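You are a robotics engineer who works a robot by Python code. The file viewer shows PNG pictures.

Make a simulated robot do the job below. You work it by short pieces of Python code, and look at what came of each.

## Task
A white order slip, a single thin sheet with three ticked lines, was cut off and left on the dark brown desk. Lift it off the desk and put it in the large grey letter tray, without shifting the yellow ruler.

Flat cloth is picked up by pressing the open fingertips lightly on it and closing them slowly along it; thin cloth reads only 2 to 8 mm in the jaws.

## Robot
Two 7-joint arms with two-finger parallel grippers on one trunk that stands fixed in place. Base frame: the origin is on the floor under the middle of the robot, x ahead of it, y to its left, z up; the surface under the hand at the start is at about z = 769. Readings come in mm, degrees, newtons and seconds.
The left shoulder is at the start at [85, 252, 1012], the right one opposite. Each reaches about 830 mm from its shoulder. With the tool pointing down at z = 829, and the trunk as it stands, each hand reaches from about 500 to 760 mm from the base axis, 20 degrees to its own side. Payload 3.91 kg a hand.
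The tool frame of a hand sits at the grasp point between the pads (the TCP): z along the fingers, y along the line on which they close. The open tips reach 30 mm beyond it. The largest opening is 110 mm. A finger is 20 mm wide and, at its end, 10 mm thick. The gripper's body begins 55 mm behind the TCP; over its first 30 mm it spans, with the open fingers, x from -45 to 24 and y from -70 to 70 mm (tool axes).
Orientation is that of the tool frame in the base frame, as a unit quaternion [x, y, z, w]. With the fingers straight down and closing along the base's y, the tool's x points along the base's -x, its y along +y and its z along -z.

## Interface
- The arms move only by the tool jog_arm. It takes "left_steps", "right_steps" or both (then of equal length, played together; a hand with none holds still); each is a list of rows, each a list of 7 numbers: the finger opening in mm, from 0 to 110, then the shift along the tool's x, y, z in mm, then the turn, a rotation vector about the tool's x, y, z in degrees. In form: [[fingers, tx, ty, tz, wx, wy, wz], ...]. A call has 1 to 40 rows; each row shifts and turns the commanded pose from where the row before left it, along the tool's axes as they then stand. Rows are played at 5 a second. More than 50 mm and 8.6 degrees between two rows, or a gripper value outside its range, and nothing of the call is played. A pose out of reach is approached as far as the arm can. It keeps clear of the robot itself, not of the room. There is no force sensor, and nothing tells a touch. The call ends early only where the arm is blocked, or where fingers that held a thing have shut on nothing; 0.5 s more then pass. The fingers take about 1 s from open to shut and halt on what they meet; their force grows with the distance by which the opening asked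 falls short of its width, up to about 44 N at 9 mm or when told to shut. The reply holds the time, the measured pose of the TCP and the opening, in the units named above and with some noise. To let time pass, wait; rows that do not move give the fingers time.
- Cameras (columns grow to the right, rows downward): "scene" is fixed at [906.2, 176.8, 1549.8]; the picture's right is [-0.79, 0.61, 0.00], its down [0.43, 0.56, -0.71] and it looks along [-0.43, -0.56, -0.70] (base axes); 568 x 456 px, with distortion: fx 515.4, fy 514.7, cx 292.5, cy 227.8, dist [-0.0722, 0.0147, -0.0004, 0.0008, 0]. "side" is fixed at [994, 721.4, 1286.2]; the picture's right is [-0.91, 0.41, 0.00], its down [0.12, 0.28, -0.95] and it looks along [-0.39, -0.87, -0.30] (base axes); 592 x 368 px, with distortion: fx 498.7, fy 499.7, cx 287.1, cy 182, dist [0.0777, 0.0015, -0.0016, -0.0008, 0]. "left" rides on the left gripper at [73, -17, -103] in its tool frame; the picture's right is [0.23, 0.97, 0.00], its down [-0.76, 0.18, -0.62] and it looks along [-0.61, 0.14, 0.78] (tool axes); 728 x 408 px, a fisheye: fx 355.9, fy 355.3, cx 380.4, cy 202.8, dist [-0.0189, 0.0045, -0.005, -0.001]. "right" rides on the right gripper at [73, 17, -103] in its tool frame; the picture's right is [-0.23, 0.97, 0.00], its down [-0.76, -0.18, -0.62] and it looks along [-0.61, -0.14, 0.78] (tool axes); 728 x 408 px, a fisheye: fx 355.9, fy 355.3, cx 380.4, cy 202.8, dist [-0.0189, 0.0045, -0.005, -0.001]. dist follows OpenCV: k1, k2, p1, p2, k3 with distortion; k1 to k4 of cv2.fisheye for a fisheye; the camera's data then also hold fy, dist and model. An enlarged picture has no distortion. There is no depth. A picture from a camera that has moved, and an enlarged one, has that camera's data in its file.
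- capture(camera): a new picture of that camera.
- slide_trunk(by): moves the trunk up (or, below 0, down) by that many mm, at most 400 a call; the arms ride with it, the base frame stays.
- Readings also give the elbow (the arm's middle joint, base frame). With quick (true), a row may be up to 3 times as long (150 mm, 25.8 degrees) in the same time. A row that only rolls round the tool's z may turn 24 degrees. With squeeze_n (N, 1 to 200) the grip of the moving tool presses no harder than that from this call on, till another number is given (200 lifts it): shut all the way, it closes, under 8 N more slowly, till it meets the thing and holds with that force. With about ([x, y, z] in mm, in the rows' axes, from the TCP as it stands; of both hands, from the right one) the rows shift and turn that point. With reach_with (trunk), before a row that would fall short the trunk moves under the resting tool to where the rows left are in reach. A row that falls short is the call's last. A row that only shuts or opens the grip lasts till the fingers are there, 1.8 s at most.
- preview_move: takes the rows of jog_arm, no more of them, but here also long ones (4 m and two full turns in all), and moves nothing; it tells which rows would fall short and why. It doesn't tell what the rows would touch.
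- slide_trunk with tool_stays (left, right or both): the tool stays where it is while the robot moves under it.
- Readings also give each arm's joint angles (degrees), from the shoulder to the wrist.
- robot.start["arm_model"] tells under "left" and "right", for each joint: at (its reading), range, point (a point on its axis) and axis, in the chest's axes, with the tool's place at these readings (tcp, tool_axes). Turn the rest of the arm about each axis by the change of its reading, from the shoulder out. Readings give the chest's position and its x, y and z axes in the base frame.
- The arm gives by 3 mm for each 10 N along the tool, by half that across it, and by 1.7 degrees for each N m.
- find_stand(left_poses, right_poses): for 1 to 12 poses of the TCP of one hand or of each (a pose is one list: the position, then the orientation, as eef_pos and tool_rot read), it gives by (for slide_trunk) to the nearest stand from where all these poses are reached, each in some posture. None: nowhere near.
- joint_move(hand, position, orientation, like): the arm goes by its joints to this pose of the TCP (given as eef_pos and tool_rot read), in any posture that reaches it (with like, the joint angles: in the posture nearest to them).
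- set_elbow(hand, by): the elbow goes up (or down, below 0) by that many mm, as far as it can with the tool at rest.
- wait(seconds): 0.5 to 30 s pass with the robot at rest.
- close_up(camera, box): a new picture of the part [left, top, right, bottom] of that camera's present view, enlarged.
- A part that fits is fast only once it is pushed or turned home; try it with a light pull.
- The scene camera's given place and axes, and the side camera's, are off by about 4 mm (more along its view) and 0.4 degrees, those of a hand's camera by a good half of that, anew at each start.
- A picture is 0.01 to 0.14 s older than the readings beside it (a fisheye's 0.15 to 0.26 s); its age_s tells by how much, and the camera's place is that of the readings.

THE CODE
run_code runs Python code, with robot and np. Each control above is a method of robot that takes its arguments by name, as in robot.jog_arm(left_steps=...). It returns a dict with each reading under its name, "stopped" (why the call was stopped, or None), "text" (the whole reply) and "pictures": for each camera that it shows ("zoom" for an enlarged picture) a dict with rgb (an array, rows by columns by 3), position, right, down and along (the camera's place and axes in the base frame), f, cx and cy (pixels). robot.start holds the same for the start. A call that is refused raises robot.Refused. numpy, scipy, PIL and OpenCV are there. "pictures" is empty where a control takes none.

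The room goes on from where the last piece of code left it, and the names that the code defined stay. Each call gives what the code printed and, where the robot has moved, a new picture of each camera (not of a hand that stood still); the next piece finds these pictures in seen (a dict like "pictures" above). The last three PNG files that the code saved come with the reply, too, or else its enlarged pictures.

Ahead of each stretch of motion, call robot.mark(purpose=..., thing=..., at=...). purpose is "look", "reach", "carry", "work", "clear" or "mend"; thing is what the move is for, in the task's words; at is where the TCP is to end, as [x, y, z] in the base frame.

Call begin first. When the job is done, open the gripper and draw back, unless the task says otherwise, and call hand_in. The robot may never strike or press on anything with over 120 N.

Request:
begin()

```text
The code runs in /workdir/runs/start0.
clock: 0.0
left_eef_pos: [451.7, -64.6, 1056.3]
left_tool_rot: [0.0, 1.0, 0.0, 0.001]
left_gripper_width: 110.1
left_joint angles: [140.2, -2.7, -66.3, 77.2, -79.2, 115.2, -94.5]
left_elbow: [401.3, 209.5, 1106.4]
right_eef_pos: [300.0, -364.6, 1112.2]
right_tool_rot: [0.0, 1.0, 0.001, 0.0]
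right_gripper_width: 109.8
right_joint angles: [39.8, 113.3, 40.8, 118.9, -43.8, 112.8, -133.3]
right_elbow: [96.6, -550.6, 1162.5]
trunk travel left (down, up): [-272.0, 243.0]
chest position: [69.9, -0.1, 1023.5]
chest axes: [[0.8184, 0.0002, -0.5747], [-0.0002, 1.0, 0.0], [0.5747, 0.0001, 0.8184]]
at 0 s; pictures: scene, right, left, side
```

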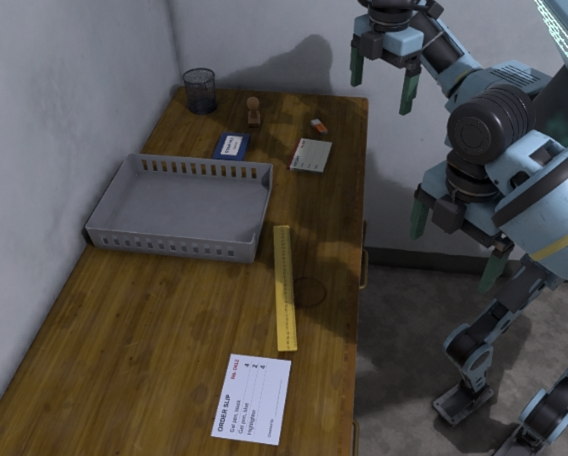

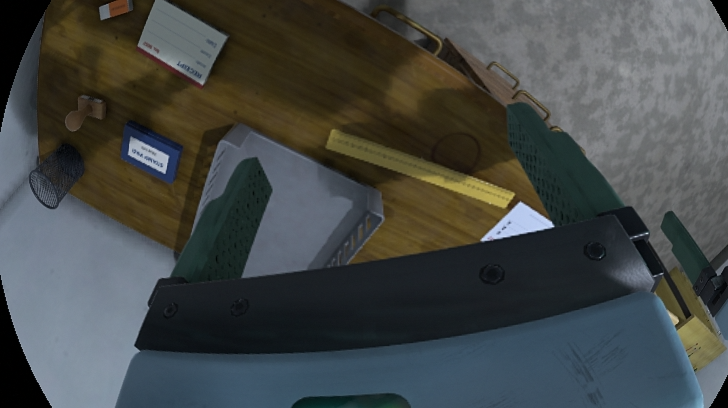

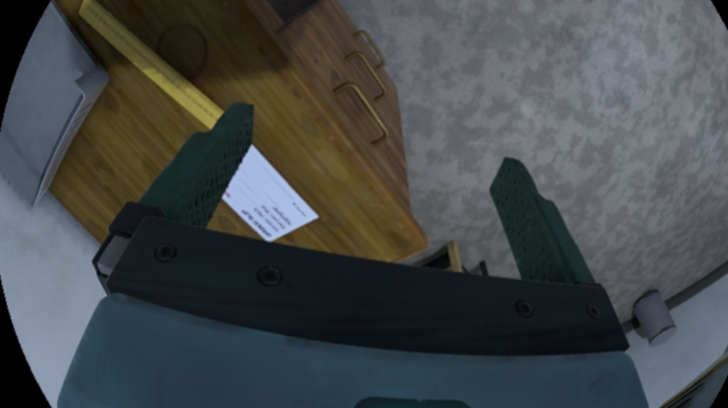

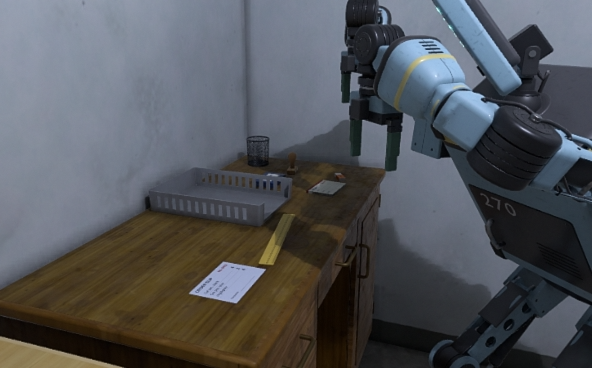

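```python
import cv2, json
from PIL import Image
print(robot.start.keys())
for k,v in robot.start.items():
    if k!='pictures': print(k, v)
for c,p in robot.start['pictures'].items():
    print(c,{k:v for k,v in p.items() if k!='rgb'})
z1=robot.close_up(camera='scene',box=[190,300,385,456])
z2=robot.close_up(camera='side',box=[160,200,400,350])
z3=robot.close_up(camera='scene',box=[70,120,310,310])
```

```text
dict_keys(['stopped', 'text', 'clock', 'left_eef_pos', 'left_tool_rot', 'left_gripper_width', 'left_joint angles', 'left_elbow', 'right_eef_pos', 'right_tool_rot', 'right_gripper_width', 'right_joint angles', 'right_elbow', 'trunk travel left (down, up)', 'chest position', 'chest axes', 'pictures', 'arm_model'])
stopped None
text clock: 0.0
left_eef_pos: [451.7, -64.6, 1056.3]
left_tool_rot: [0.0, 1.0, 0.0, 0.001]
left_gripper_width: 110.1
left_joint angles: [140.2, -2.7, -66.3, 77.2, -79.2, 115.2, -94.5]
left_elbow: [401.3, 209.5, 1106.4]
right_eef_pos: [300.0, -364.6, 1112.2]
right_tool_rot: [0.0, 1.0, 0.001, 0.0]
right_gripper_width: 109.8
right_joint angles: [39.8, 113.3, 40.8, 118.9, -43.8, 112.8, -133.3]
right_elbow: [96.6, -550.6, 1162.5]
trunk travel left (down, up): [-272.0, 243.0]
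chest position: [69.9, -0.1, 1023.5]
chest axes: [[0.8184, 0.0002, -0.5747], [-0.0002, 1.0, 0.0], [0.5747, 0.0001, 0.8184]]
clock 0.0
left_eef_pos [451.7, -64.6, 1056.3]
left_tool_rot [0.0, 1.0, 0.0, 0.001]
left_gripper_width 110.1
left_joint angles [140.2, -2.7, -66.3, 77.2, -79.2, 115.2, -94.5]
left_elbow [401.3, 209.5, 1106.4]
right_eef_pos [300.0, -364.6, 1112.2]
right_tool_rot [0.0, 1.0, 0.001, 0.0]
right_gripper_width 109.8
right_joint angles [39.8, 113.3, 40.8, 118.9, -43.8, 112.8, -133.3]
right_elbow [96.6, -550.6, 1162.5]
trunk travel left (down, up) [-272.0, 243.0]
chest position [69.9, -0.1, 1023.5]
chest axes [[0.8184, 0.0002, -0.5747], [-0.0002, 1.0, 0.0], [0.5747, 0.0001, 0.8184]]
arm_model {'left': {'at': [140.21, -2.73, -66.29, 77.18, -79.2, 115.16, -94.46], 'range': [[-66.0, 170.0], [-23.0, 147.0], [-147.0, 147.0], [2.0, 144.0], [-164.0, 164.0], [-115.0, 115.0], [-172.0, 172.0]], 'point': [[20.0, 182.0, 0.0], [20.0, 252.0, 0.0], [83.8, 247.2, 76.6], [222.6, 208.7, 262.1], [225.2, 124.7, 321.3], [186.2, -63.8, 402.5], [217.9, -63.8, 357.5]], 'axis': [[0.0, -1.0, 0.0], [-0.7684, 0.0, 0.64], [-0.6393, 0.0477, -0.7675], [0.6913, -0.4016, -0.6007], [0.1866, 0.9023, -0.3885], [0.8152, 0.0784, 0.5738], [-0.5756, 0.0, 0.8178]], 'slides': [False, False, False, False, False, False, False], 'tcp': [295.6, -63.8, 247.1], 'tool_axes': [[-0.8178, -0.0007, -0.5756], [-0.0006, 1.0, -0.0004], [0.5756, 0.0, -0.8178]]}, 'right': {'at': [39.82, 113.34, 40.84, 118.91, -43.82, 112.81, -133.31], 'range': [[-66.0, 170.0], [-23.0, 147.0], [-147.0, 147.0], [2.0, 144.0], [-164.0, 164.0], [-115.0, 115.0], [-172.0, 172.0]], 'point': [[20.0, -182.0, 0.0], [20.0, -252.0, 0.0], [-5.3, -343.7, 30.4], [-58.5, -549.8, 129.6], [-33.4, -504.2, 218.3], [28.2, -364.1, 360.4], [59.8, -364.1, 315.4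]], 'axis': [[0.0, -1.0, 0.0], [-0.7681, 0.0, -0.6403], [-0.2537, -0.9182, 0.3043], [-0.9471, 0.2997, 0.1148], [0.2947, 0.6707, 0.6807], [-0.5954, 0.686, -0.4182], [0.5748, 0.0, -0.8183]], 'slides': [False, False, False, False, False, False, False], 'tcp': [137.4, -364.1, 205.0], 'tool_axes': [[-0.8183, 0.0002, -0.5748], [0.0001, 1.0, 0.0001], [0.5748, 0.0, -0.8183]]}}
scene {'position': array([ 906.2,  176.8, 1549.8]), 'right': array([-0.7906,  0.6123,  0.    ]), 'down': array([ 0.431 ,  0.5565, -0.7103]), 'along': array([-0.4349, -0.5616, -0.7039]), 'f': 515.4, 'cx': 292.5, 'cy': 227.8, 'fy': 514.7, 'dist': array([-0.0722,  0.0147, -0.0004,  0.0008,  0.    ]), 'model': 'radial', 'age_s': 0.051}
right {'position': array([ 226.2, -346.8, 1216. ]), 'right': array([ 2.272e-01,  9.738e-01, -5.000e-04]), 'down': array([ 0.7608, -0.1772,  0.6243]), 'along': array([ 0.6079, -0.1422, -0.7812]), 'f': 355.9, 'cx': 380.4, 'cy': 202.8, 'fy': 355.3, 'dist': array([-0.0189,  0.0045, -0.005 , -0.001 ]), 'model': 'fisheye', 'age_s': 0.255}
left {'position': array([ 380. ,  -81.9, 1160.1]), 'right': array([-2.267e-01,  9.739e-01,  8.000e-04]), 'down': array([0.761 , 0.1767, 0.6243]), 'along': array([ 0.6079,  0.1422, -0.7812]), 'f': 355.9, 'cx': 380.4, 'cy': 202.8, 'fy': 355.3, 'dist': array([-0.0189,  0.0045, -0.005 , -0.001 ]), 'model': 'fisheye', 'age_s': 0.202}
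side {'position': array([ 994. ,  721.4, 1286.2]), 'right': array([-0.9115,  0.4113,  0.    ]), 'down': array([ 0.1245,  0.276 , -0.9531]), 'along': array([-0.392 , -0.8687, -0.3028]), 'f': 498.7, 'cx': 287.1, 'cy': 182.0, 'fy': 499.7, 'dist': array([ 0.0777,  0.0015, -0.0016, -0.0008,  0.    ]), 'model': 'radial', 'age_s': 0.056}
at 0 s; pictures: 002_zoom.png, 003_zoom.png, 004_zoom.png
```

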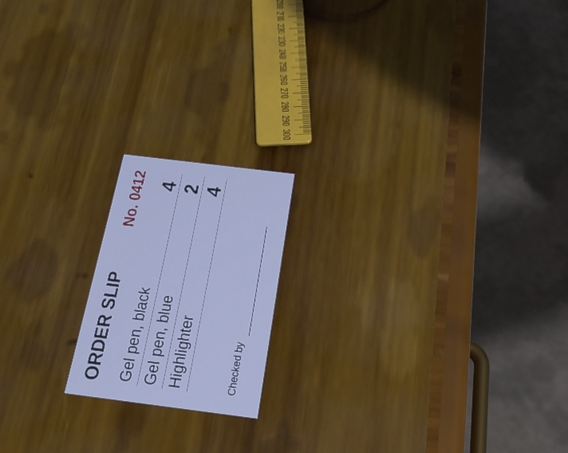

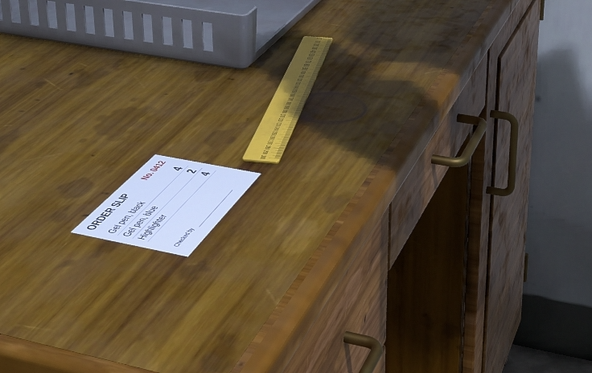

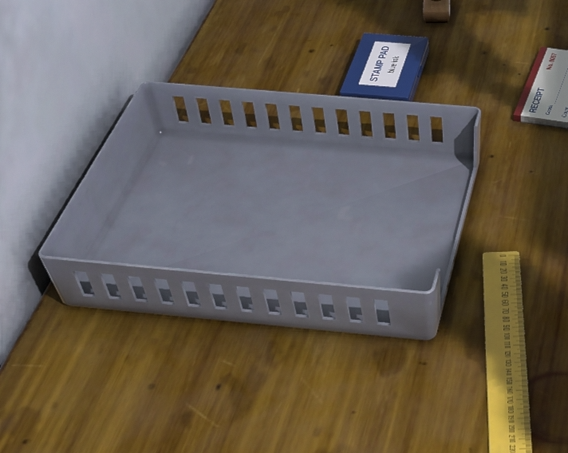

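```python
from scipy.spatial.transform import Rotation as R
np.set_printoptions(precision=1,suppress=True)
def ray(p,u,v):
    K=np.array([[p['f'],0,p['cx']],[0,p.get('fy',p['f']),p['cy']],[0,0,1.]])
    pt=np.array([[[u,v]]],float)
    m=p.get('model')
    if m=='fisheye': x,y=cv2.fisheye.undistortPoints(pt,K,np.array(p['dist'],float))[0,0]
    elif p.get('dist') is not None: x,y=cv2.undistortPoints(pt,K,np.array(p['dist'],float))[0,0]
    else: x,y=(u-K[0,2])/K[0,0],(v-K[1,2])/K[1,1]
    d=x*np.array(p['right'])+y*np.array(p['down'])+np.array(p['along'])
    return np.array(p['position'],float),d/np.linalg.norm(d)
def onz(p,u,v,z=769):
    o,d=ray(p,u,v); return o+d*(z-o[2])/d[2]
def tri(*obs):
    A=np.zeros((3,3));b=np.zeros(3);rs=[]
    for p,u,v in obs:
        o,d=ray(p,u,v);M=np.eye(3)-np.outer(d,d);A+=M;b+=M@o;rs.append((o,M))
    x=np.linalg.solve(A,b)
    return x,[round(float(np.linalg.norm(M@(x-o))),1) for o,M in rs]
def proj(p,X):
    X=np.atleast_2d(np.array(X,float))-np.array(p['position'])
    C=np.stack([X@np.array(p['right']),X@np.array(p['down']),X@np.array(p['along'])],1)
    K=np.array([[p['f'],0,p['cx']],[0,p.get('fy',p['f']),p['cy']],[0,0,1.]])
    if p.get('model')=='fisheye': return cv2.fisheye.projectPoints(C[None],np.zeros(3),np.zeros(3),K,np.array(p['dist'],float))[0][0]
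    d=np.array(p['dist'],float) if p.get('dist') is not None else np.zeros(5)
    return cv2.projectPoints(C,np.zeros(3),np.zeros(3),K,d)[0][:,0]
Z1,Z2,Z3=[z['pictures']['zoom'] for z in (z1,z2,z3)]
print({k:v for k,v in Z1.items() if k!='rgb'})
S=robot.start['pictures']
a=[(124,154),(295,173),(258,419),(65,394)]; b=[(156,154),(261,173),(188,257),(71,232)]
for i,j in zip(a,b):
    print('slip',tri((Z1,*i),(Z2,*j)),onz(Z1,*i),onz(Z2,*j))
for i,j in [((256,146),(243,160)),((312,144),(279,163))]:
    print('ruler',tri((Z1,*i),(Z2,*j)),onz(Z1,*i),onz(Z2,*j))
for i in [(487,0),(480,130),(474,270),(465,450),(450,100),(428,440)]: print('edge',onz(Z1,*i))
for i in [(368,98),(363,230),(358,330),(353,450)]: print('edge',onz(S['scene'],*i))
for i in [(40,255),(434,291),(480,108),(143,82)]: print('tray',onz(Z3,*i,z=830))
for i in [(66,303),(434,339)]: print('traybot',onz(Z3,*i))
for i in [(483,252),(520,251)]: print('ruler far',onz(Z3,*i))
for i in [(0,300),(255,365),(385,170)]: print('side corners',onz(S['side'],*i))
```

```text
{'position': array([ 906.2,  176.8, 1549.8]), 'right': array([-0.8,  0.6,  0. ]), 'down': array([ 0.4,  0.6, -0.7]), 'along': array([-0.4, -0.6, -0.7]), 'f': 1457.1, 'cx': 298.7, 'cy': -204.7, 'age_s': 0.051}
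slip (array([ 703.7, -261. ,  778. ]), [3.0, 3.0]) [ 698.3 -265.7  769. ] [ 701.8 -278.2  769. ]
slip (array([ 630.5, -187.6,  778.2]), [3.3, 3.3]) [ 623.8 -191.5  769. ] [ 627.5 -203.6  769. ]
slip (array([733.6, -84.9, 776.5]), [2.6, 2.6]) [729.3 -87.  769. ] [732.5 -96.6 769. ]
slip (array([ 807.1, -158.3,  776.9]), [2.7, 2.7]) [ 803.5 -161.3  769. ] [ 806.9 -172.1  769. ]
ruler (array([ 637.2, -216.3,  778.7]), [2.4, 2.4]) [ 631.3 -220.9  769. ] [ 633.  -233.9  769. ]
ruler (array([ 610.2, -196.3,  779.6]), [2.7, 2.7]) [ 603.3 -201.   769. ] [ 605.4 -214.9  769. ]
edge [ 443.2 -216.   769. ]
edge [ 515.1 -145.2  769. ]
edge [581.  -79.2 769. ]
edge [653.2  -7.6 769. ]
edge [ 515.2 -172.8  769. ]
edge [665.1 -23.4 769. ]
edge [ -78.6 -736.3  769. ]
edge [ 308.3 -348.2  769. ]
edge [ 490.8 -167.2  769. ]
edge [644.6 -11.6 769. ]
tray [ 788.8 -653.8  830. ]
tray [ 547.1 -412.9  830. ]
tray [ 371.7 -588.4  830. ]
tray [ 613.  -828.6  830. ]
traybot [ 784.  -651.2  769. ]
traybot [ 549.3 -415.6  769. ]
ruler far [ 452.3 -476.2  769. ]
ruler far [ 424.3 -456.2  769. ]
side corners [1139.1 -304.1  769. ]
side corners [763.8  87.9 769. ]
side corners [ -65.1 -746.5  769. ]
at 0 s; pictures: none, as the robot has not moved
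```

```python
z4=robot.close_up(camera='left',box=[190,110,450,270])
z5=robot.close_up(camera='right',box=[400,130,600,250])
z6=robot.close_up(camera='side',box=[180,250,280,312])
Z4,Z5,Z6=[z['pictures']['zoom'] for z in (z4,z5,z6)]
for Z in (Z4,Z5,Z6): print(Z['rgb'].shape,{k:v for k,v in Z.items() if k!='rgb'})
```

```text
(728, 728, 3) {'position': array([ 380. ,  -81.9, 1160.1]), 'right': array([-0.2,  1. ,  0. ]), 'down': array([0.8, 0.2, 0.6]), 'along': array([ 0.6,  0.1, -0.8]), 'f': 890.9, 'cx': 546.8, 'cy': 402.1, 'age_s': 0.202}
(728, 728, 3) {'position': array([ 226.2, -346.8, 1216. ]), 'right': array([ 0.2,  1. , -0. ]), 'down': array([ 0.8, -0.2,  0.6]), 'along': array([ 0.6, -0.1, -0.8]), 'f': 1079.9, 'cx': -59.5, 'cy': 410.7, 'age_s': 0.255}
(373, 592, 3) {'position': array([ 994. ,  721.4, 1286.2]), 'right': array([-0.9,  0.4,  0. ]), 'down': array([ 0.1,  0.3, -1. ]), 'along': array([-0.4, -0.9, -0.3]), 'f': 2966.8, 'cx': 634.0, 'cy': -399.0, 'age_s': 0.056}
at 0 s; pictures: 005_zoom.png, 006_zoom.png, 007_zoom.png
```

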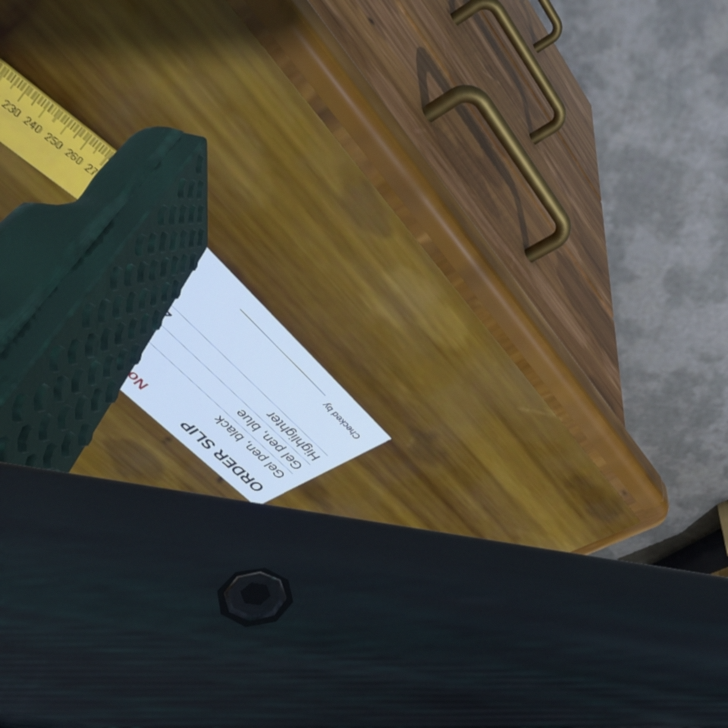

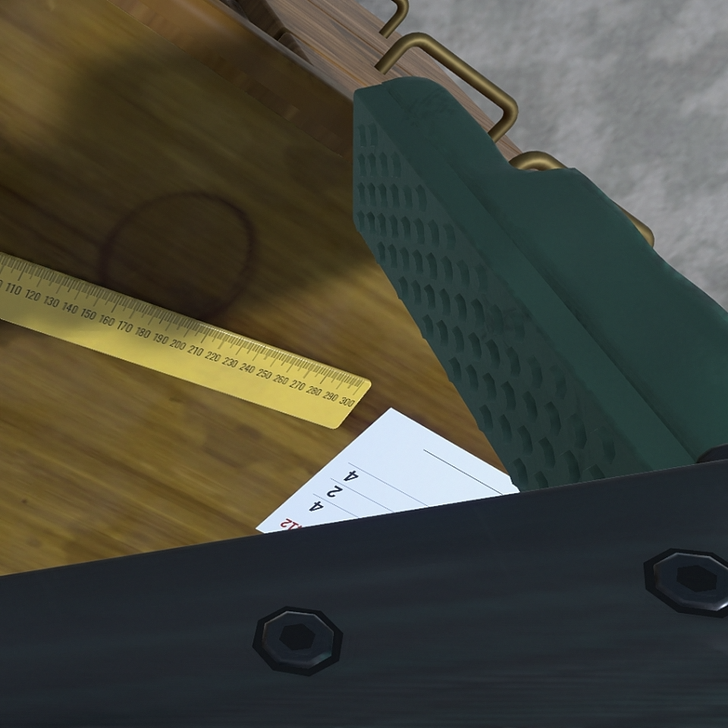

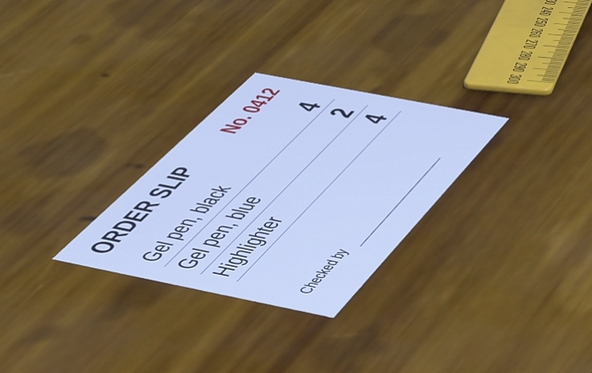

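```python
q2=np.sqrt(.5)
SV=np.array([q2,q2,0]); DV=np.array([q2,-q2,0]); UP=np.array([0,0,1.])
def sd(p): return np.array([p@SV,p@DV-659*q2,p[2]])
def W(s,d,z): return SV*s+DV*(d+659*q2)+UP*z
print('C',sd(onz(Z4,391,438)),sd(onz(Z1,258,419)),tri((Z4,391,438),(Z1,258,419)))
print('D',sd(onz(Z4,258,505)),sd(onz(Z1,65,394)),tri((Z4,258,505),(Z1,65,394)))
print('B',sd(onz(Z5,391,408)),sd(onz(Z1,295,173)),tri((Z5,391,408),(Z1,295,173)))
print('A',sd(onz(Z5,255,528)),sd(onz(Z1,124,154)),tri((Z5,255,528),(Z1,124,154)))
print('ruler',sd(onz(Z5,373,380)),sd(onz(Z5,337,430)))
print('edge band',[sd(onz(Z4,*i)) for i in [(330,140),(470,320),(615,490)]])
print('edge hl',[sd(onz(Z4,*i)) for i in [(370,135),(505,310),(640,480)]])
print('handle',tri((Z4,470,95),(Z2,378,345)),sd(tri((Z4,470,95),(Z1,481,356))[0]))
AM=robot.start['arm_model']
def fk(hand,q,st):
    m=AM[hand]; Rm=np.eye(3); t=np.zeros(3); pts=[]
    for a0,a,p,ax in zip(m['at'],q,m['point'],m['axis']):
        p=np.array(p); ax=np.array(ax)/np.linalg.norm(ax)
        pts.append(Rm@p+t)
        r=R.from_rotvec(ax*np.radians(a-a0)).as_matrix()
        t=Rm@(p-r@p)+t; Rm=Rm@r
    C=np.array(st['chest axes']).T; c=np.array(st['chest position'])
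    return C@(Rm@np.array(m['tcp'])+t)+c, C@Rm@np.array(m['tool_axes']).T, np.array(pts)@C.T+c
st=robot.start
print(fk('right',st['right_joint angles'],st))
def frame(z,y):
    z=np.array(z,float);z/=np.linalg.norm(z);y=np.array(y,float);y=y-z*(y@z);y/=np.linalg.norm(y)
    return R.from_matrix(np.stack([np.cross(y,z),y,z],1))
def zdir(yaw,pitch):
    a,b=np.radians([yaw,pitch]);return np.array([np.cos(a)*np.cos(b),np.sin(a)*np.cos(b),-np.sin(b)])
from scipy.optimize import least_squares
def ik(hand,p,Rt,q0,st,w=0.02):
    rg=np.array(AM[hand]['range']); q0=np.clip(q0,rg[:,0]+.01,rg[:,1]-.01)
    def f(q):
        P,M,_=fk(hand,q,st)
        return np.r_[P-p,R.from_matrix(M@Rt.as_matrix().T).as_rotvec()*300,w*(q-q0)]
    r=least_squares(f,q0,bounds=(rg[:,0],rg[:,1]))
    return r.x,np.linalg.norm(r.fun[:6])
q=np.array(st['right_joint angles'])
for name,p,Rt in [('press',W(385,160,798),frame(zdir(-45,70),SV)),('slid',W(390,20,798),frame(zdir(-45,70),SV)),
   ('mid',W(390,-50,830),frame(zdir(-35,40),SV*-1+UP)),
   ('pinch',W(390,-40,772),frame(zdir(-30,10),UP)),('tray',W(-30,330,850),frame(zdir(-45,35),UP))]:
    q,e=ik('right',p,Rt,q,st); pts=fk('right',q,st)[2]
    print(name,q,round(e,1),'elbow',sd(pts[3]),'wrist',sd(pts[5]), robot.find_stand(right_poses=[list(p)+list(Rt.as_quat())])['text'])
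```

```text
C [451.1 116.3 769. ] [454.2 111.2 769. ] (array([729.8, -90.1, 768.5]), [2.9, 2.9])
D [451.  220.2 769. ] [454.1 216.2 769. ] (array([ 803.6, -164.1,  768.2]), [2.4, 2.4])
B [304.4 115.3 769. ] [305.7 110.5 769. ] (array([ 624.8, -193.9,  768.7]), [2.4, 2.4])
A [304.  220.3 769. ] [305.9 215.7 769. ] (array([ 699. , -268.4,  768.4]), [2.3, 2.3])
ruler [282.6 107.1 769. ] [291.1 141.4 769. ]
edge band [array([294.6,  28.5, 769. ]), array([408.4,  30.5, 769. ]), array([556.6,  26.4, 769. ])]
edge hl [array([302.4,  11.6, 769. ]), array([412.9,  11.6, 769. ]), array([557.3,   9.5, 769. ])]
handle (array([568.3, -84. , 648.8]), [1.1, 1.1]) [345.2  -9.5 644.8]
(array([ 300.3, -364.2, 1112. ]), array([[-1.,  0., -0.],
       [ 0.,  1.,  0.],
       [ 0.,  0., -1.]]), array([[  86.3, -182.1, 1012. ],
       [  86.3, -252.1, 1012. ],
       [  83.1, -343.8, 1051.4],
       [  96.7, -550. , 1163. ],
       [ 168.3, -504.5, 1221.1],
       [ 300.4, -364.5, 1302. ],
       [ 300.4, -364.4, 1247. ]]))
press [ -58.7  147.    90.    83.  -113.5   81.3  -84.4] 81.1 elbow [-19.1  92.1 992.6] wrist [289.2  95.2 978. ] by: -200.0
slid [ -59.1  147.    90.   102.  -113.2   86.   -66.8] 104.1 elbow [-19.2  92.  990.2] wrist [273.3  -5.8 980. ] by: 0.0
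mid [ -63.3  147.    90.   120.7 -144.3   99.5   78.9] 144.9 elbow [-20.9  90.3 968.9] wrist [224.8 -96.4 962.7] by: 100.0
pinch [ -61.6  147.    76.8  121.6 -164.   100.5   22.3] 177.6 elbow [-21.4  90.8 970.9] wrist [ 209.2 -103.3  904.2] by: -200.0
tray [ -55.6   95.2   81.4  110.7 -149.1   69.7   -3.7] 0.0 elbow [-307.4   48.  1006.8] wrist [-29.9 174.4 958.9] by: 0.0
at 0 s; pictures: scene, side
```

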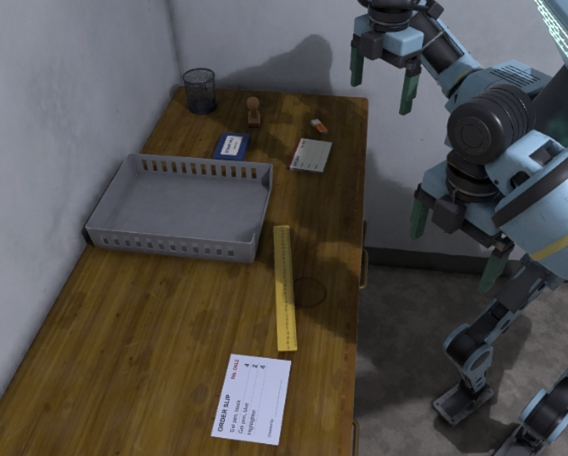

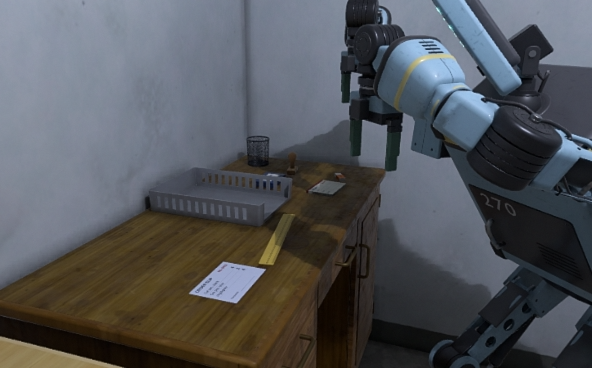

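```python
rng=np.random.default_rng(0)
def allik(hand,p,Rt,st,n=25):
    rg=np.array(AM[hand]['range']);out=[]
    for i in range(n):
        q,e=ik(hand,p,Rt,rng.uniform(rg[:,0],rg[:,1]),st,w=0.005)
        if e<1:
            pts=fk(hand,q,st)[2]; out.append((np.min(np.minimum(q-rg[:,0],rg[:,1]-q)),q,pts))
    out.sort(key=lambda x:-x[0]); return out
for hand in ('right','left'):
  for name,p,Rt in [('press',W(385,160,798),frame(zdir(-45,75),SV)),('slid',W(390,20,798),frame(zdir(-45,75),SV)),
   ('pinch45',W(390,-40,772),frame(zdir(-45,10),UP)),('pinch20',W(390,-40,772),frame(zdir(-20,10),UP)),('tray',W(-30,330,850),frame(zdir(-45,35),UP))]:
    o=allik(hand,p,Rt,st)
    print(hand,name,len(o))
    for m,q,pts in o[:4]: print('   ',round(m),q,'elbow',sd(pts[3]),'wrist',sd(pts[5]))
```

```text
right press 9
    35 [ 128.2   12.  -104.8   49.8   86.5  -79.3   84.1] elbow [  88.1   36.7 1022.3] wrist [385.  110.8 981.5]
    31 [ 132.4   10.5 -115.5   49.8  -83.8   74.6  -96.1] elbow [  92.7   31.6 1041.4] wrist [385.  110.8 981.5]
    30 [ 122.9   12.8  -92.    49.8 -104.9   84.9  -96.8] elbow [ 85.4  38.7 998.7] wrist [385.  110.8 981.5]
    21 [ 113.1   11.1  -67.6   49.8 -126.9   94.4 -101.5] elbow [ 88.2  30.4 954.2] wrist [385.  110.8 981.5]
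right slid 11
    33 [ 132.4   10.5 -107.2   74.8  -93.1   81.5  -70.4] elbow [  94.    30.  1045.9] wrist [390.  -29.2 981.5]
    33 [ 134.3    9.8 -110.3   74.8  -90.5   79.4  -70.3] elbow [  95.7   27.2 1055.3] wrist [390.  -29.2 981.5]
    32 [ 135.5    9.4 -112.2   74.8   91.2  -78.   109.7] elbow [  96.8   25.2 1061.1] wrist [390.  -29.2 981.5]
    27 [126.7  11.7 -98.   74.8  79.3 -87.7 108.9] elbow [  90.2   35.2 1017. ] wrist [390.  -29.2 981.5]
right pinch45 18
    6 [ 71.6 -12.2 -58.7  73.9 122.  108.5 -10.1] elbow [  93.8 -150.6  764.3] wrist [ 390. -227.  805.]
    3 [ 126.   -17.6 -132.2   73.8   51.3 -112.2 -128.9] elbow [188.6 -93.  996.7] wrist [ 390. -227.  805.]
    2 [  71.2  -12.4  -58.1   73.9  -58.7 -108.1  169.6] elbow [  93.4 -152.7  763.3] wrist [ 390. -227.  805.]
    0 [  73.9  -10.9  -61.8   73.9  -54.  -110.7  171.5] elbow [  96.1 -139.4  770.1] wrist [ 390. -227.  805.]
right pinch20 16
    21 [ 69.9   3.  -65.6  95.3 133.3  93.7 -15.4] elbow [ 32.  -91.9 745.1] wrist [ 311.  -209.5  805. ]
    14 [ 61.4  -1.9 -55.7  95.3 -55.5 -85.5 158. ] elbow [  22.6 -137.2  722. ] wrist [ 311.  -209.5  805. ]
    8 [ 47.4 -14.7 -38.9  95.3 109.4  67.4 -31.5] elbow [  19.4 -235.3  707.2] wrist [ 311.  -209.5  805. ]
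    8 [ 134.3  -12.6 -138.8   95.3   37.8 -100.1 -123.6] elbow [ 173.9  -65.3 1041. ] wrist [ 311.  -209.5  805. ]
right tray 19
    28 [ 68.2   5.3  37.5 110.7 -17.3 -83.4  84.6] elbow [-10.2 -50.8 748.8] wrist [-30.  174.4 958.9]
    27 [ 57.   23.8  23.6 110.7  -4.6 -87.8 107.2] elbow [-122.7  -27.   744.2] wrist [-30.  174.4 958.9]
    27 [ 52.2  35.2  16.5 110.7   3.1 -87.9 120.3] elbow [-182.9  -11.1  765.3] wrist [-30.  174.4 958.9]
    27 [ 53.1  32.8  18.  110.7   1.5 -88.1 117.6] elbow [-170.9  -14.4  759.6] wrist [-30.  174.4 958.9]
left press 0
left slid 9
    24 [118.6   0.7 -84.9  63.9  77.3 -77.4  18.2] elbow [ 455.3 -330.9  977. ] wrist [390.  -29.2 981.6]
    23 [126.9   0.5 -99.1  63.9  90.8 -68.4  19.2] elbow [ 455.5 -328.7 1017.9] wrist [390.  -29.2 981.6]
    23 [115.5   0.3 -79.6  63.9  72.3 -80.6  17.3] elbow [ 452.3 -330.9  961.9] wrist [390.  -29.2 981.6]
    23 [ 128.1    0.2 -101.2   63.9   92.8  -67.1   19.1] elbow [ 454.5 -328.1 1023.9] wrist [390.  -29.2 981.6]
left pinch45 13
    39 [ 60.5  17.  -45.4 104.8  19.6 -29.8 -78.8] elbow [ 405.2 -525.7  727.9] wrist [ 390.  -227.2  805. ]
    39 [ 98.8  30.3 -94.6 104.8 -25.3 -32.5   4.5] elbow [ 530.6 -492.7  876. ] wrist [ 390.  -227.2  805. ]
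    17 [  45.8   -5.7  -20.5  104.8 -145.5   43.9   57.7] elbow [ 271.2 -489.2  693. ] wrist [ 390.  -227.2  805. ]
    16 [  49.7    2.8  -28.4  104.8 -148.2   38.3   70.5] elbow [ 318.1 -507.1  696.4] wrist [ 390.  -227.2  805. ]
left pinch20 10
    38 [ 92.5  20.8 -90.9 106.1 -23.2 -66.3  -0.9] elbow [ 494.5 -455.5  838.5] wrist [ 310.9 -209.6  805. ]
    37 [ 109.6   17.8 -110.3  106.1  -17.4  -72.4   16.8] elbow [ 511.9 -416.4  915.1] wrist [ 310.9 -209.6  805. ]
    23 [ 49.3   0.4 -40.3 106.1 -25.3 -43.3 -57.8] elbow [ 300.7 -497.8  694.9] wrist [ 310.9 -209.6  805. ]
    6 [ 44.   -6.6 -33.3 106.1 158.1  39.5 109.2] elbow [ 254.2 -490.9  691.2] wrist [ 310.9 -209.6  805. ]
left tray 0
at 0 s; pictures: none, as the robot has not moved
```

```python
def pose(st,hand='right'): return np.array(st[hand+'_eef_pos'],float),R.from_quat(st[hand+'_tool_rot'])
def rows_from(p0,R0,way):
    rows=[]
    for g,p,Rt in way:
        rows.append([float(g)]+list(map(float,R0.inv().apply(p-p0)))+list(map(float,np.degrees((R0.inv()*Rt).as_rotvec()))))
        p0,R0=p,Rt
    return rows
def seg(p0,R0,p1,R1,n,g0,g1,ease=True):
    rv=(R0.inv()*R1).as_rotvec(); out=[]
    for i in range(1,n+1):
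        t=i/n
        if ease: t=t*t*(3-2*t)
        out.append((g0+(g1-g0)*t,p0+(p1-p0)*t,R0*R.from_rotvec(rv*t)))
    return out
p0,R0=pose(st)
for pitch in (90,85,80,75):
    Rp=frame(zdir(-45,pitch),SV)
    tip=W(378,167,768.5); pp=tip-Rp.apply([0,0,30])
    print('pitch',pitch,pp, robot.find_stand(right_poses=[list(pp)+list(Rp.as_quat()),list(pp+UP*50)+list(Rp.as_quat())])['text'])
    print(robot.preview_move(right_steps=rows_from(p0,R0,seg(p0,R0,pp+UP*50,Rp,18,110,80)))['text'])
    for m,q,pts in allik('right',pp,Rp,st)[:3]: print('   ',round(m),q,'elbow',pts[3],'wrist',pts[5])
```

```text
pitch 90 [ 714.9 -180.3  798.5] by: None
right hand would fall short: row 13, 14, 15, 16, 17, 18 (row 13: joint 2 at its end (1 is at the shoulder); short by 22.0 mm and 2.0 degrees; another posture of the arm reaches the last pose; with reach_with the robot looks for a place from which the rows are in reach)
    29 [ 125.1    8.1  -98.4   30.7  -82.7   85.7 -112.6] elbow [ 420.  -269.5 1007.7] wrist [ 714.8 -180.3  988.4]
    28 [ 123.9    8.2  -93.9   30.7  -87.1   87.  -112.5] elbow [ 419.9 -270.  1003.3] wrist [ 714.8 -180.3  988.4]
    27 [ 123.3    8.2  -91.4   30.7  -89.4   87.6 -112.5] elbow [ 419.8 -270.1 1000.9] wrist [ 714.8 -180.3  988.4]
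pitch 85 [ 713.  -178.5  798.4] by: None
right hand would fall short: row 13, 14, 15, 16, 17, 18 (row 13: joint 2 at its end (1 is at the shoulder); short by 19.0 mm and 2.0 degrees; another posture of the arm reaches the last pose; with reach_with the robot looks for a place from which the rows are in reach)
    34 [ 128.1   10.8 -106.    40.4  -81.1   81.  -106. ] elbow [ 418.6 -286.  1021.4] wrist [ 701.3 -166.7  987.6]
    32 [ 130.8    9.8 -114.5   40.4  -73.    78.  -106.7] elbow [ 418.5 -281.8 1032.8] wrist [ 701.3 -166.7  987.6]
    30 [ 124.4   11.5  -94.8   40.4  -91.5   84.9 -105.7] elbow [ 418.4 -288.8 1005.7] wrist [ 701.3 -166.7  987.6]
pitch 80 [ 711.2 -176.6  798. ] by: -100.0
right hand would fall short: row 13, 14, 15, 16, 17, 18 (row 13: joint 2 at its end (1 is at the shoulder); short by 16.0 mm and 1.0 degrees; another posture of the arm reaches the last pose; with reach_with the robot looks for a place from which the rows are in reach)
    35 [ 128.2   12.7 -104.5   47.4  -88.3   80.1  -99.9] elbow [ 417.3 -297.1 1022.3] wrist [ 687.8 -153.3  985.1]
    33 [ 131.5   11.6 -113.5   47.4  -80.    76.3 -100.3] elbow [ 417.1 -292.  1037.3] wrist [ 687.8 -153.3  985.1]
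    33 [ 131.6   11.6 -113.9   47.4  100.3  -76.1   79.6] elbow [ 417.1 -291.8 1037.8] wrist [ 687.8 -153.3  985.1]
pitch 75 [ 709.4 -174.8  797.5] by: -100.0
right hand would fall short: row 13, 14, 15, 16, 17, 18 (row 13: joint 2 at its end (1 is at the shoulder); short by 13.0 mm and 1.0 degrees; another posture of the arm reaches the last pose; with reach_with the robot looks for a place from which the rows are in reach)
    34 [ 131.8   12.7 -112.9   53.    93.1  -75.6   85.5] elbow [ 416.1 -298.4 1039.2] wrist [ 674.6 -140.   980.9]
    33 [ 132.2   12.6 -113.8   53.    94.   -75.2   85.5] elbow [ 416.1 -297.7 1040.9] wrist [ 674.6 -140.   980.9]
    32 [ 125.3   14.4  -97.6   53.  -100.3   82.7  -95. ] elbow [ 416.  -306.2 1009.6] wrist [ 674.6 -140.   980.9]
at 0 s; pictures: scene, side
```

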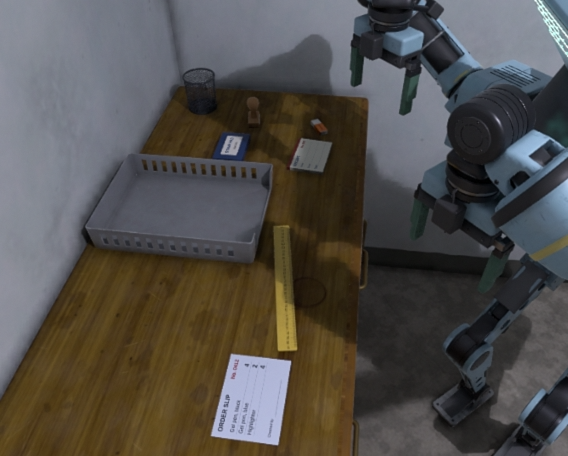

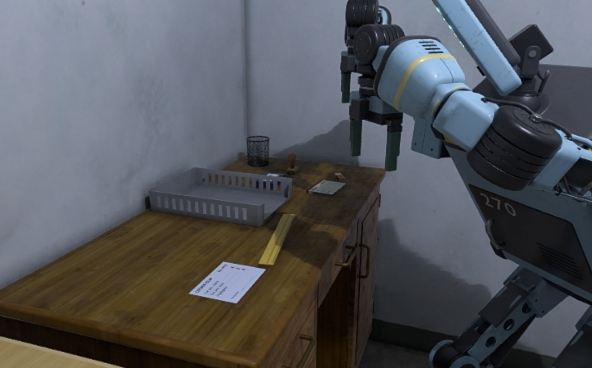

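```python
q0=np.array(st['right_joint angles'])
Rp=frame(zdir(-45,82),SV)
tip=W(378,167,768.5); pp=tip-Rp.apply([0,0,30]); ph=pp-Rp.apply([0,0,60])
q1,e=ik('right',ph,Rp,np.array([128,12,-100,47,-90,85,-100.]),st); print(ph,q1,e)
for t in np.linspace(0,1,11):
    P,M,pts=fk('right',q0+(q1-q0)*t,st)
    u=(ph-p0)/np.linalg.norm(ph-p0); dev=np.linalg.norm(np.cross(P-p0,u))
    print(round(t,1),P,'z',M[:,2],'elbow',pts[3],'wrist',pts[5],round(dev))
print(fk('left',st['left_joint angles'],st)[2])
```

```text
[ 706.  -171.4  857.6] [ 131.6   13.2  -98.4   47.5  -88.5   87.7 -101. ] 0.00035525608260642086
0.0 [ 300.3 -364.2 1112. ] z [-0.  0. -1.] elbow [  96.7 -550.  1163. ] wrist [ 300.4 -364.5 1302. ] 0
0.1 [ 331.8 -413.  1092.3] z [ 0.1  0.2 -1. ] elbow [  90.8 -572.9 1105.5] wrist [ 320.9 -458.3 1276.4] 59
0.2 [ 369.8 -449.5 1053.5] z [ 0.1  0.4 -0.9] elbow [ 103.2 -584.  1047.1] wrist [ 350.8 -531.6 1223.8] 113
0.3 [ 416.1 -462.5 1001.7] z [ 0.1  0.6 -0.8] elbow [ 132.9 -582.5  994.5] wrist [ 395.8 -571.7 1155.8] 153
0.4 [ 468.7 -446.5  946.3] z [ 0.1  0.7 -0.7] elbow [ 176.5 -568.5  953.7] wrist [ 454.6 -572.7 1087.5] 170
0.5 [ 521.6 -403.6  896. ] z [ 0.   0.7 -0.7] elbow [ 228.8 -542.7  929. ] wrist [ 519.8 -536.3 1031.9] 163
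0.6 [ 568.2 -343.2  856.5] z [-0.1  0.7 -0.7] elbow [ 283.7 -506.4  922.6] wrist [ 581.3 -470.8  996.6] 138
0.7 [ 606.  -279.1  829.5] z [-0.1  0.6 -0.8] elbow [ 334.7 -461.6  934.2] wrist [ 630.6 -388.5  982.8] 107
0.8 [ 637.5 -224.8  816.7] z [-0.1  0.4 -0.9] elbow [ 376.1 -410.6  961.4] wrist [ 663.9 -302.2  988.1] 80
0.9 [ 669.5 -188.8  822.8] z [-0.1  0.2 -1. ] elbow [ 403.8 -355.6 1000.1] wrist [ 681.8 -221.9 1009.4] 50
1.0 [ 706.  -171.4  857.6] z [ 0.1 -0.1 -1. ] elbow [ 415.5 -299.  1045.1] wrist [ 687.3 -152.7 1045.7] 0
[[  86.2  181.9 1012. ]
 [  86.2  251.9 1012. ]
 [ 182.5  247.2 1038. ]
 [ 402.7  208.8 1110. ]
 [ 438.9  124.9 1157. ]
 [ 453.7  -63.7 1245.8]
 [ 453.8  -63.6 1190.8]]
at 0 s; pictures: none, as the robot has not moved
```

```python
ph=np.array([670,-185,950.])
q1,e=ik('right',ph,Rp,np.array([135,14,-95,55,-90,95,-100.]),st); print(ph,q1,e)
cor=np.array([[x,y,z] for x,y,z in [(10,65,30),(-10,65,30),(10,-65,30),(-10,-65,30),(24,70,-55),(-45,70,-55),(24,-70,-55),(-45,-70,-55),(95,17,-90)]])
for t in np.linspace(0,1,11):
    P,M,pts=fk('right',q0+(q1-q0)*t,st)
    u=(ph-p0)/np.linalg.norm(ph-p0); dev=np.linalg.norm(np.cross(P-p0,u))
    print(round(t,1),P,'low',round((P+cor@M.T)[:,2].min()),'elbow',pts[3],'wrist',pts[5],round(dev))
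```

```text
[ 670. -185.  950.] [139.   20.1 -92.7  59.7 -87.8  97.6 -96.1] 0.0019229812281239744
0.0 [ 300.3 -364.2 1112. ] low 1082 elbow [  96.7 -550.  1163. ] wrist [ 300.4 -364.5 1302. ] 0
0.1 [ 324.6 -410.5 1095.8] low 1053 elbow [  88.4 -571.7 1109.5] wrist [ 313.6 -449.3 1281.4] 54
0.2 [ 355.5 -444.3 1064.6] low 1011 elbow [  98.6 -583.2 1055.3] wrist [ 337.  -515.9 1239.5] 103
0.3 [ 395.7 -457.3 1024.1] low 965 elbow [ 126.2 -583.8 1007. ] wrist [ 375.8 -554.3 1186.2] 141
0.4 [ 443.7 -445.4  982.7] low 921 elbow [ 167.9 -573.4  970.5] wrist [ 429.3 -559.1 1134.2] 160
0.5 [ 494.3 -409.9  947.6] low 888 elbow [ 218.8 -552.5  950.1] wrist [ 490.8 -530.5 1094.3] 158
0.6 [ 541.4 -357.8  922.9] low 866 elbow [ 272.4 -522.2  948. ] wrist [ 550.5 -474.2 1072.8] 138
0.7 [ 581.1 -299.6  909.5] low 858 elbow [ 322.3 -483.7  963.9] wrist [ 599.6 -399.4 1070. ] 107
0.8 [ 613.4 -246.4  907.3] low 862 elbow [ 362.8 -439.   995.5] wrist [ 632.6 -317.  1082.6] 75
0.9 [ 642.  -207.1  918.7] low 882 elbow [ 389.5 -390.  1038.7] wrist [ 649.  -237.  1106.1] 43
1.0 [ 670. -185.  950.] low 919 elbow [ 400.  -338.4 1088.2] wrist [ 651.3 -166.3 1138.1] 0
at 0 s; pictures: none, as the robot has not moved
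```

```python
robot.mark(purpose='reach',thing='white order slip',at=[float(x) for x in pp])
try:
    r=robot.joint_move(hand='right',position=[float(x) for x in ph],orientation=[float(x) for x in Rp.as_quat()],like=[float(x) for x in q1])
    print(r['text'],r['stopped']); st=r
except robot.Refused as e: print('refused',e)
```

```text
clock: 5.0
left_eef_pos: [451.6, -64.7, 1056.4]
left_tool_rot: [0.0, 1.0, 0.0, 0.001]
left_gripper_width: 110.1
left_joint angles: [140.3, -2.8, -66.2, 77.1, -79.2, 115.2, -94.4]
left_elbow: [401.3, 209.5, 1106.4]
right_eef_pos: [669.5, -185.8, 950.7]
right_tool_rot: [0.383, 0.921, -0.025, 0.063]
right_gripper_width: 109.8
right_joint angles: [138.3, 20.1, -91.0, 59.3, -89.0, 98.4, -96.3]
right_elbow: [398.7, -336.2, 1084.8]
trunk travel left (down, up): [-272.0, 243.0]
chest position: [70.0, -1.1, 1023.0]
chest axes: [[0.818, 0.0, -0.5752], [0.0, 1.0, 0.0], [0.5752, 0.0, 0.818]] None
at 5 s; pictures: scene, right, side
```

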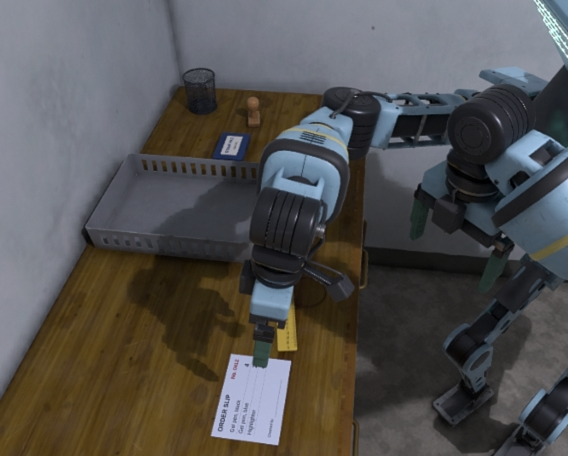

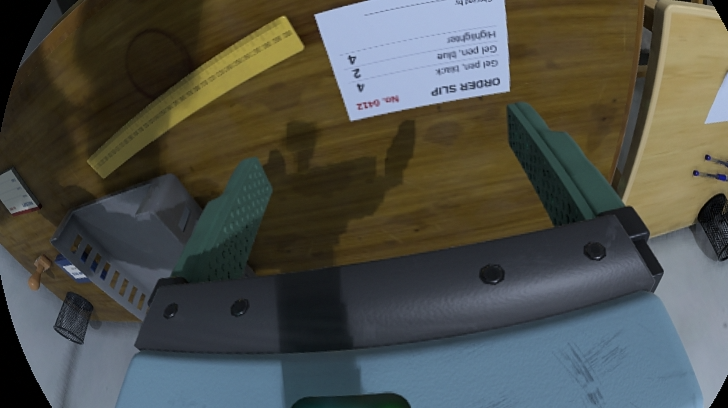

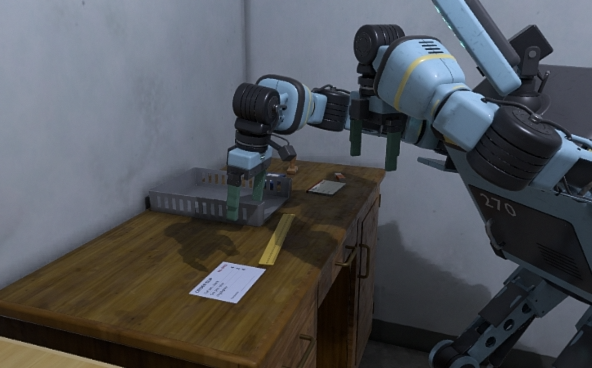

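```python
H1=robot.capture(camera='right')['pictures']['right']
for n,i in dict(A=(350,121),D=(510,91),B=(314.5,14),r1=(304,48),r2=(286,16)).items(): print(n,sd(onz(H1,*i,z=768.5)))
print(tri((H1,350,121),(Z5,255,528),(Z1,124,154)),tri((H1,510,91),(Z4,258,505),(Z1,65,394)))
z7=robot.close_up(camera='right',box=[270,0,540,150]); Z7=z7['pictures']['zoom']
z8=robot.close_up(camera='side',box=[200,150,300,230]); Z8=z8['pictures']['zoom']
p0,R0=pose(st)
print(robot.preview_move(right_steps=rows_from(p0,R0,seg(p0,R0,pp,Rp,8,110,80)))['text'])
```

```text
A [301.9 220.2 768.5]
D [451.2 220.3 768.5]
B [302.9 114.7 768.5]
r1 [285.6 140.3 768.5]
r2 [281.  109.1 768.5]
(array([ 698.5, -269.2,  769.3]), [1.8, 1.6, 3.2]) (array([ 803.9, -164.9,  768.3]), [1.5, 1.6, 3.1])
every row is in reach
at 5 s; pictures: scene, side, 026_zoom.png, 027_zoom.png
```

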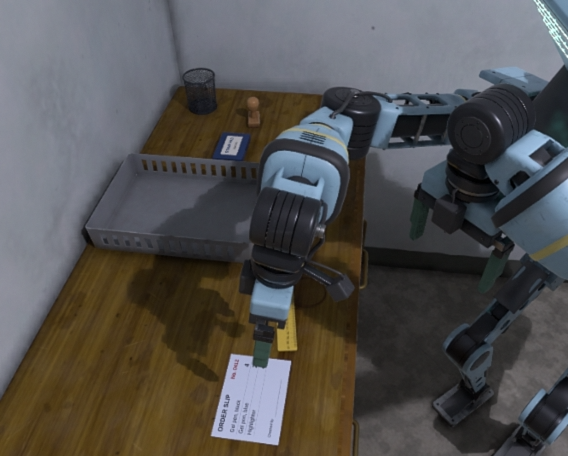

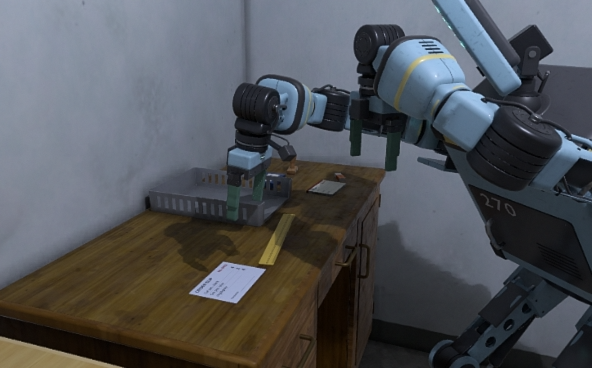

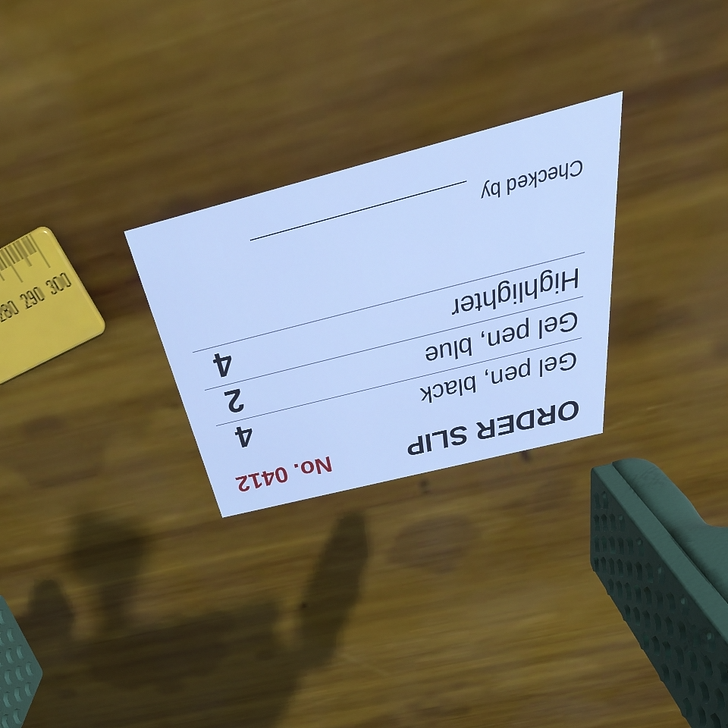

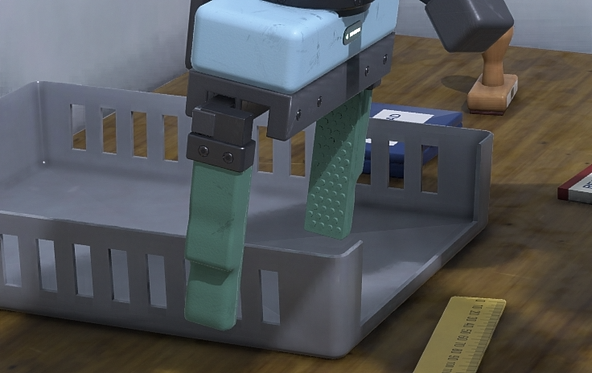

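```python
for pitch in (90,88,86,84):
    Rp=frame(zdir(-45,pitch),SV)
    tip=W(377,166,768.7); pp=tip-Rp.apply([0,0,30])
    t=robot.preview_move(right_steps=rows_from(p0,R0,seg(p0,R0,pp-UP*3,Rp,8,110,80)))['text']
    print(pitch,t)
    if t.startswith('every'): break
robot.mark(purpose='reach',thing='white order slip',at=[float(x) for x in pp])
way=seg(p0,R0,pp+UP*4,Rp,9,110,80)
way=[(max(80,110-6*(i+1)),p,Rt) for i,(g,p,Rt) in enumerate(way)]
st=robot.jog_arm(right_steps=rows_from(p0,R0,way))
def rep(st,pc,Rc):
    p,Rm=pose(st)
    with np.printoptions(precision=2):
        print('t',st['clock'],'stopped',st['stopped'],'sd',sd(p),'err',sd(p)-sd(pc),'rot err',np.degrees((Rc.inv()*Rm).as_rotvec()),'grip',st['right_gripper_width'],'q',st['right_joint angles'],'elbow',st['right_elbow'])
rep(st,pp+UP*4,Rp)
z8=robot.close_up(camera='side',box=[180,235,280,312]); Z8=z8['pictures']['zoom']
```

```text
90 every row is in reach
t 7.2 stopped None sd [378.44 164.61 801.6 ] err [ 1.44 -1.39 -1.1 ] rot err [ 0.34 -0.39 -0.33] grip 80.1 q [123.6, 7.9, -91.6, 30.5, -89.6, 88.0, -112.5] elbow [419.7, -267.8, 1000.4]
at 7 s; pictures: scene, right, side, 032_zoom.png
```

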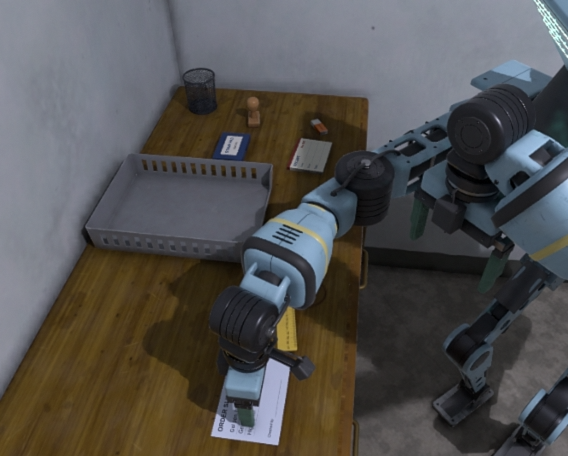

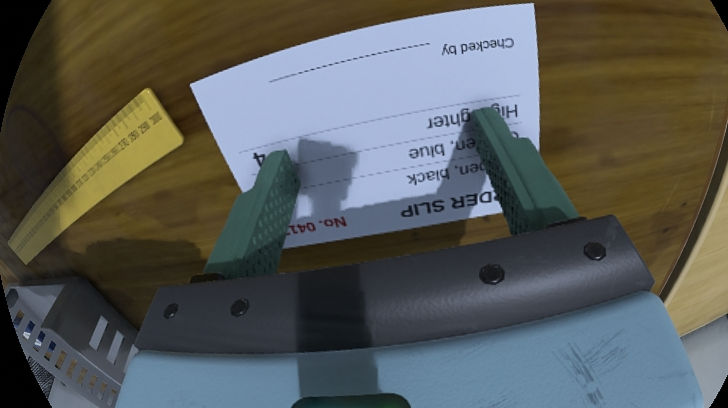

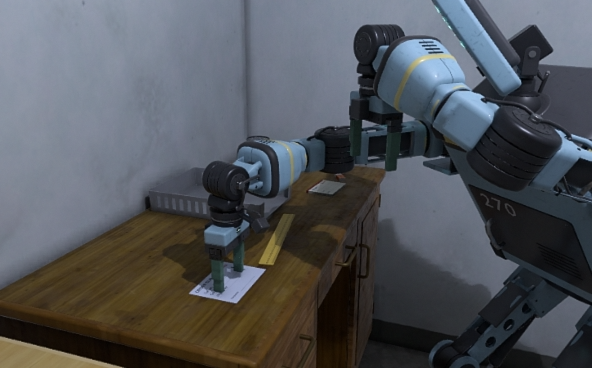

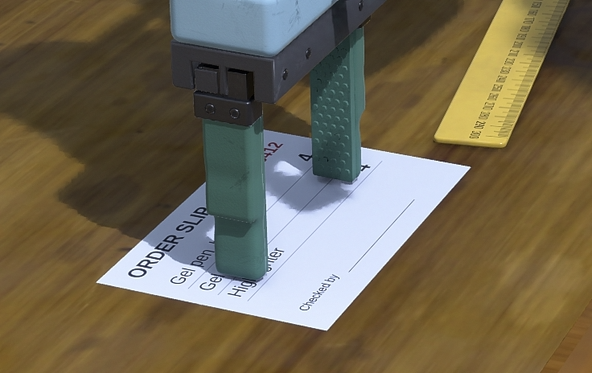

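```python
pb,Rb=pose(st)
robot.mark(purpose='reach',thing='white order slip',at=[float(pb[0]),float(pb[1]),797.5])
st=robot.jog_arm(right_steps=[[80,0,0,2.8,-0.3,0.3,0],[80,0,0,1.6,0,0,0]])
rep(st,pb-UP*4.4,Rp)
for i in range(3):
    c=robot.capture(camera='right'); print(c.get('right_eef_pos'),c.get('right_tool_rot'))
z8=robot.close_up(camera='side',box=[180,235,280,312]); Z8=z8['pictures']['zoom']
z7=robot.close_up(camera='right',box=[220,60,560,240]); Z7=z7['pictures']['zoom']
```

```text
t 7.8 stopped None sd [377.67 166.38 799.8 ] err [-0.78  1.77  2.6 ] rot err [-0.06  0.15 -0.23] grip 80.1 q [123.5, 8.0, -91.4, 30.2, -89.3, 87.8, -112.9] elbow [418.7, -270.1, 1001.9]
None None
None None
None None
at 8 s; pictures: scene, side, 038_zoom.png, 039_zoom.png
```

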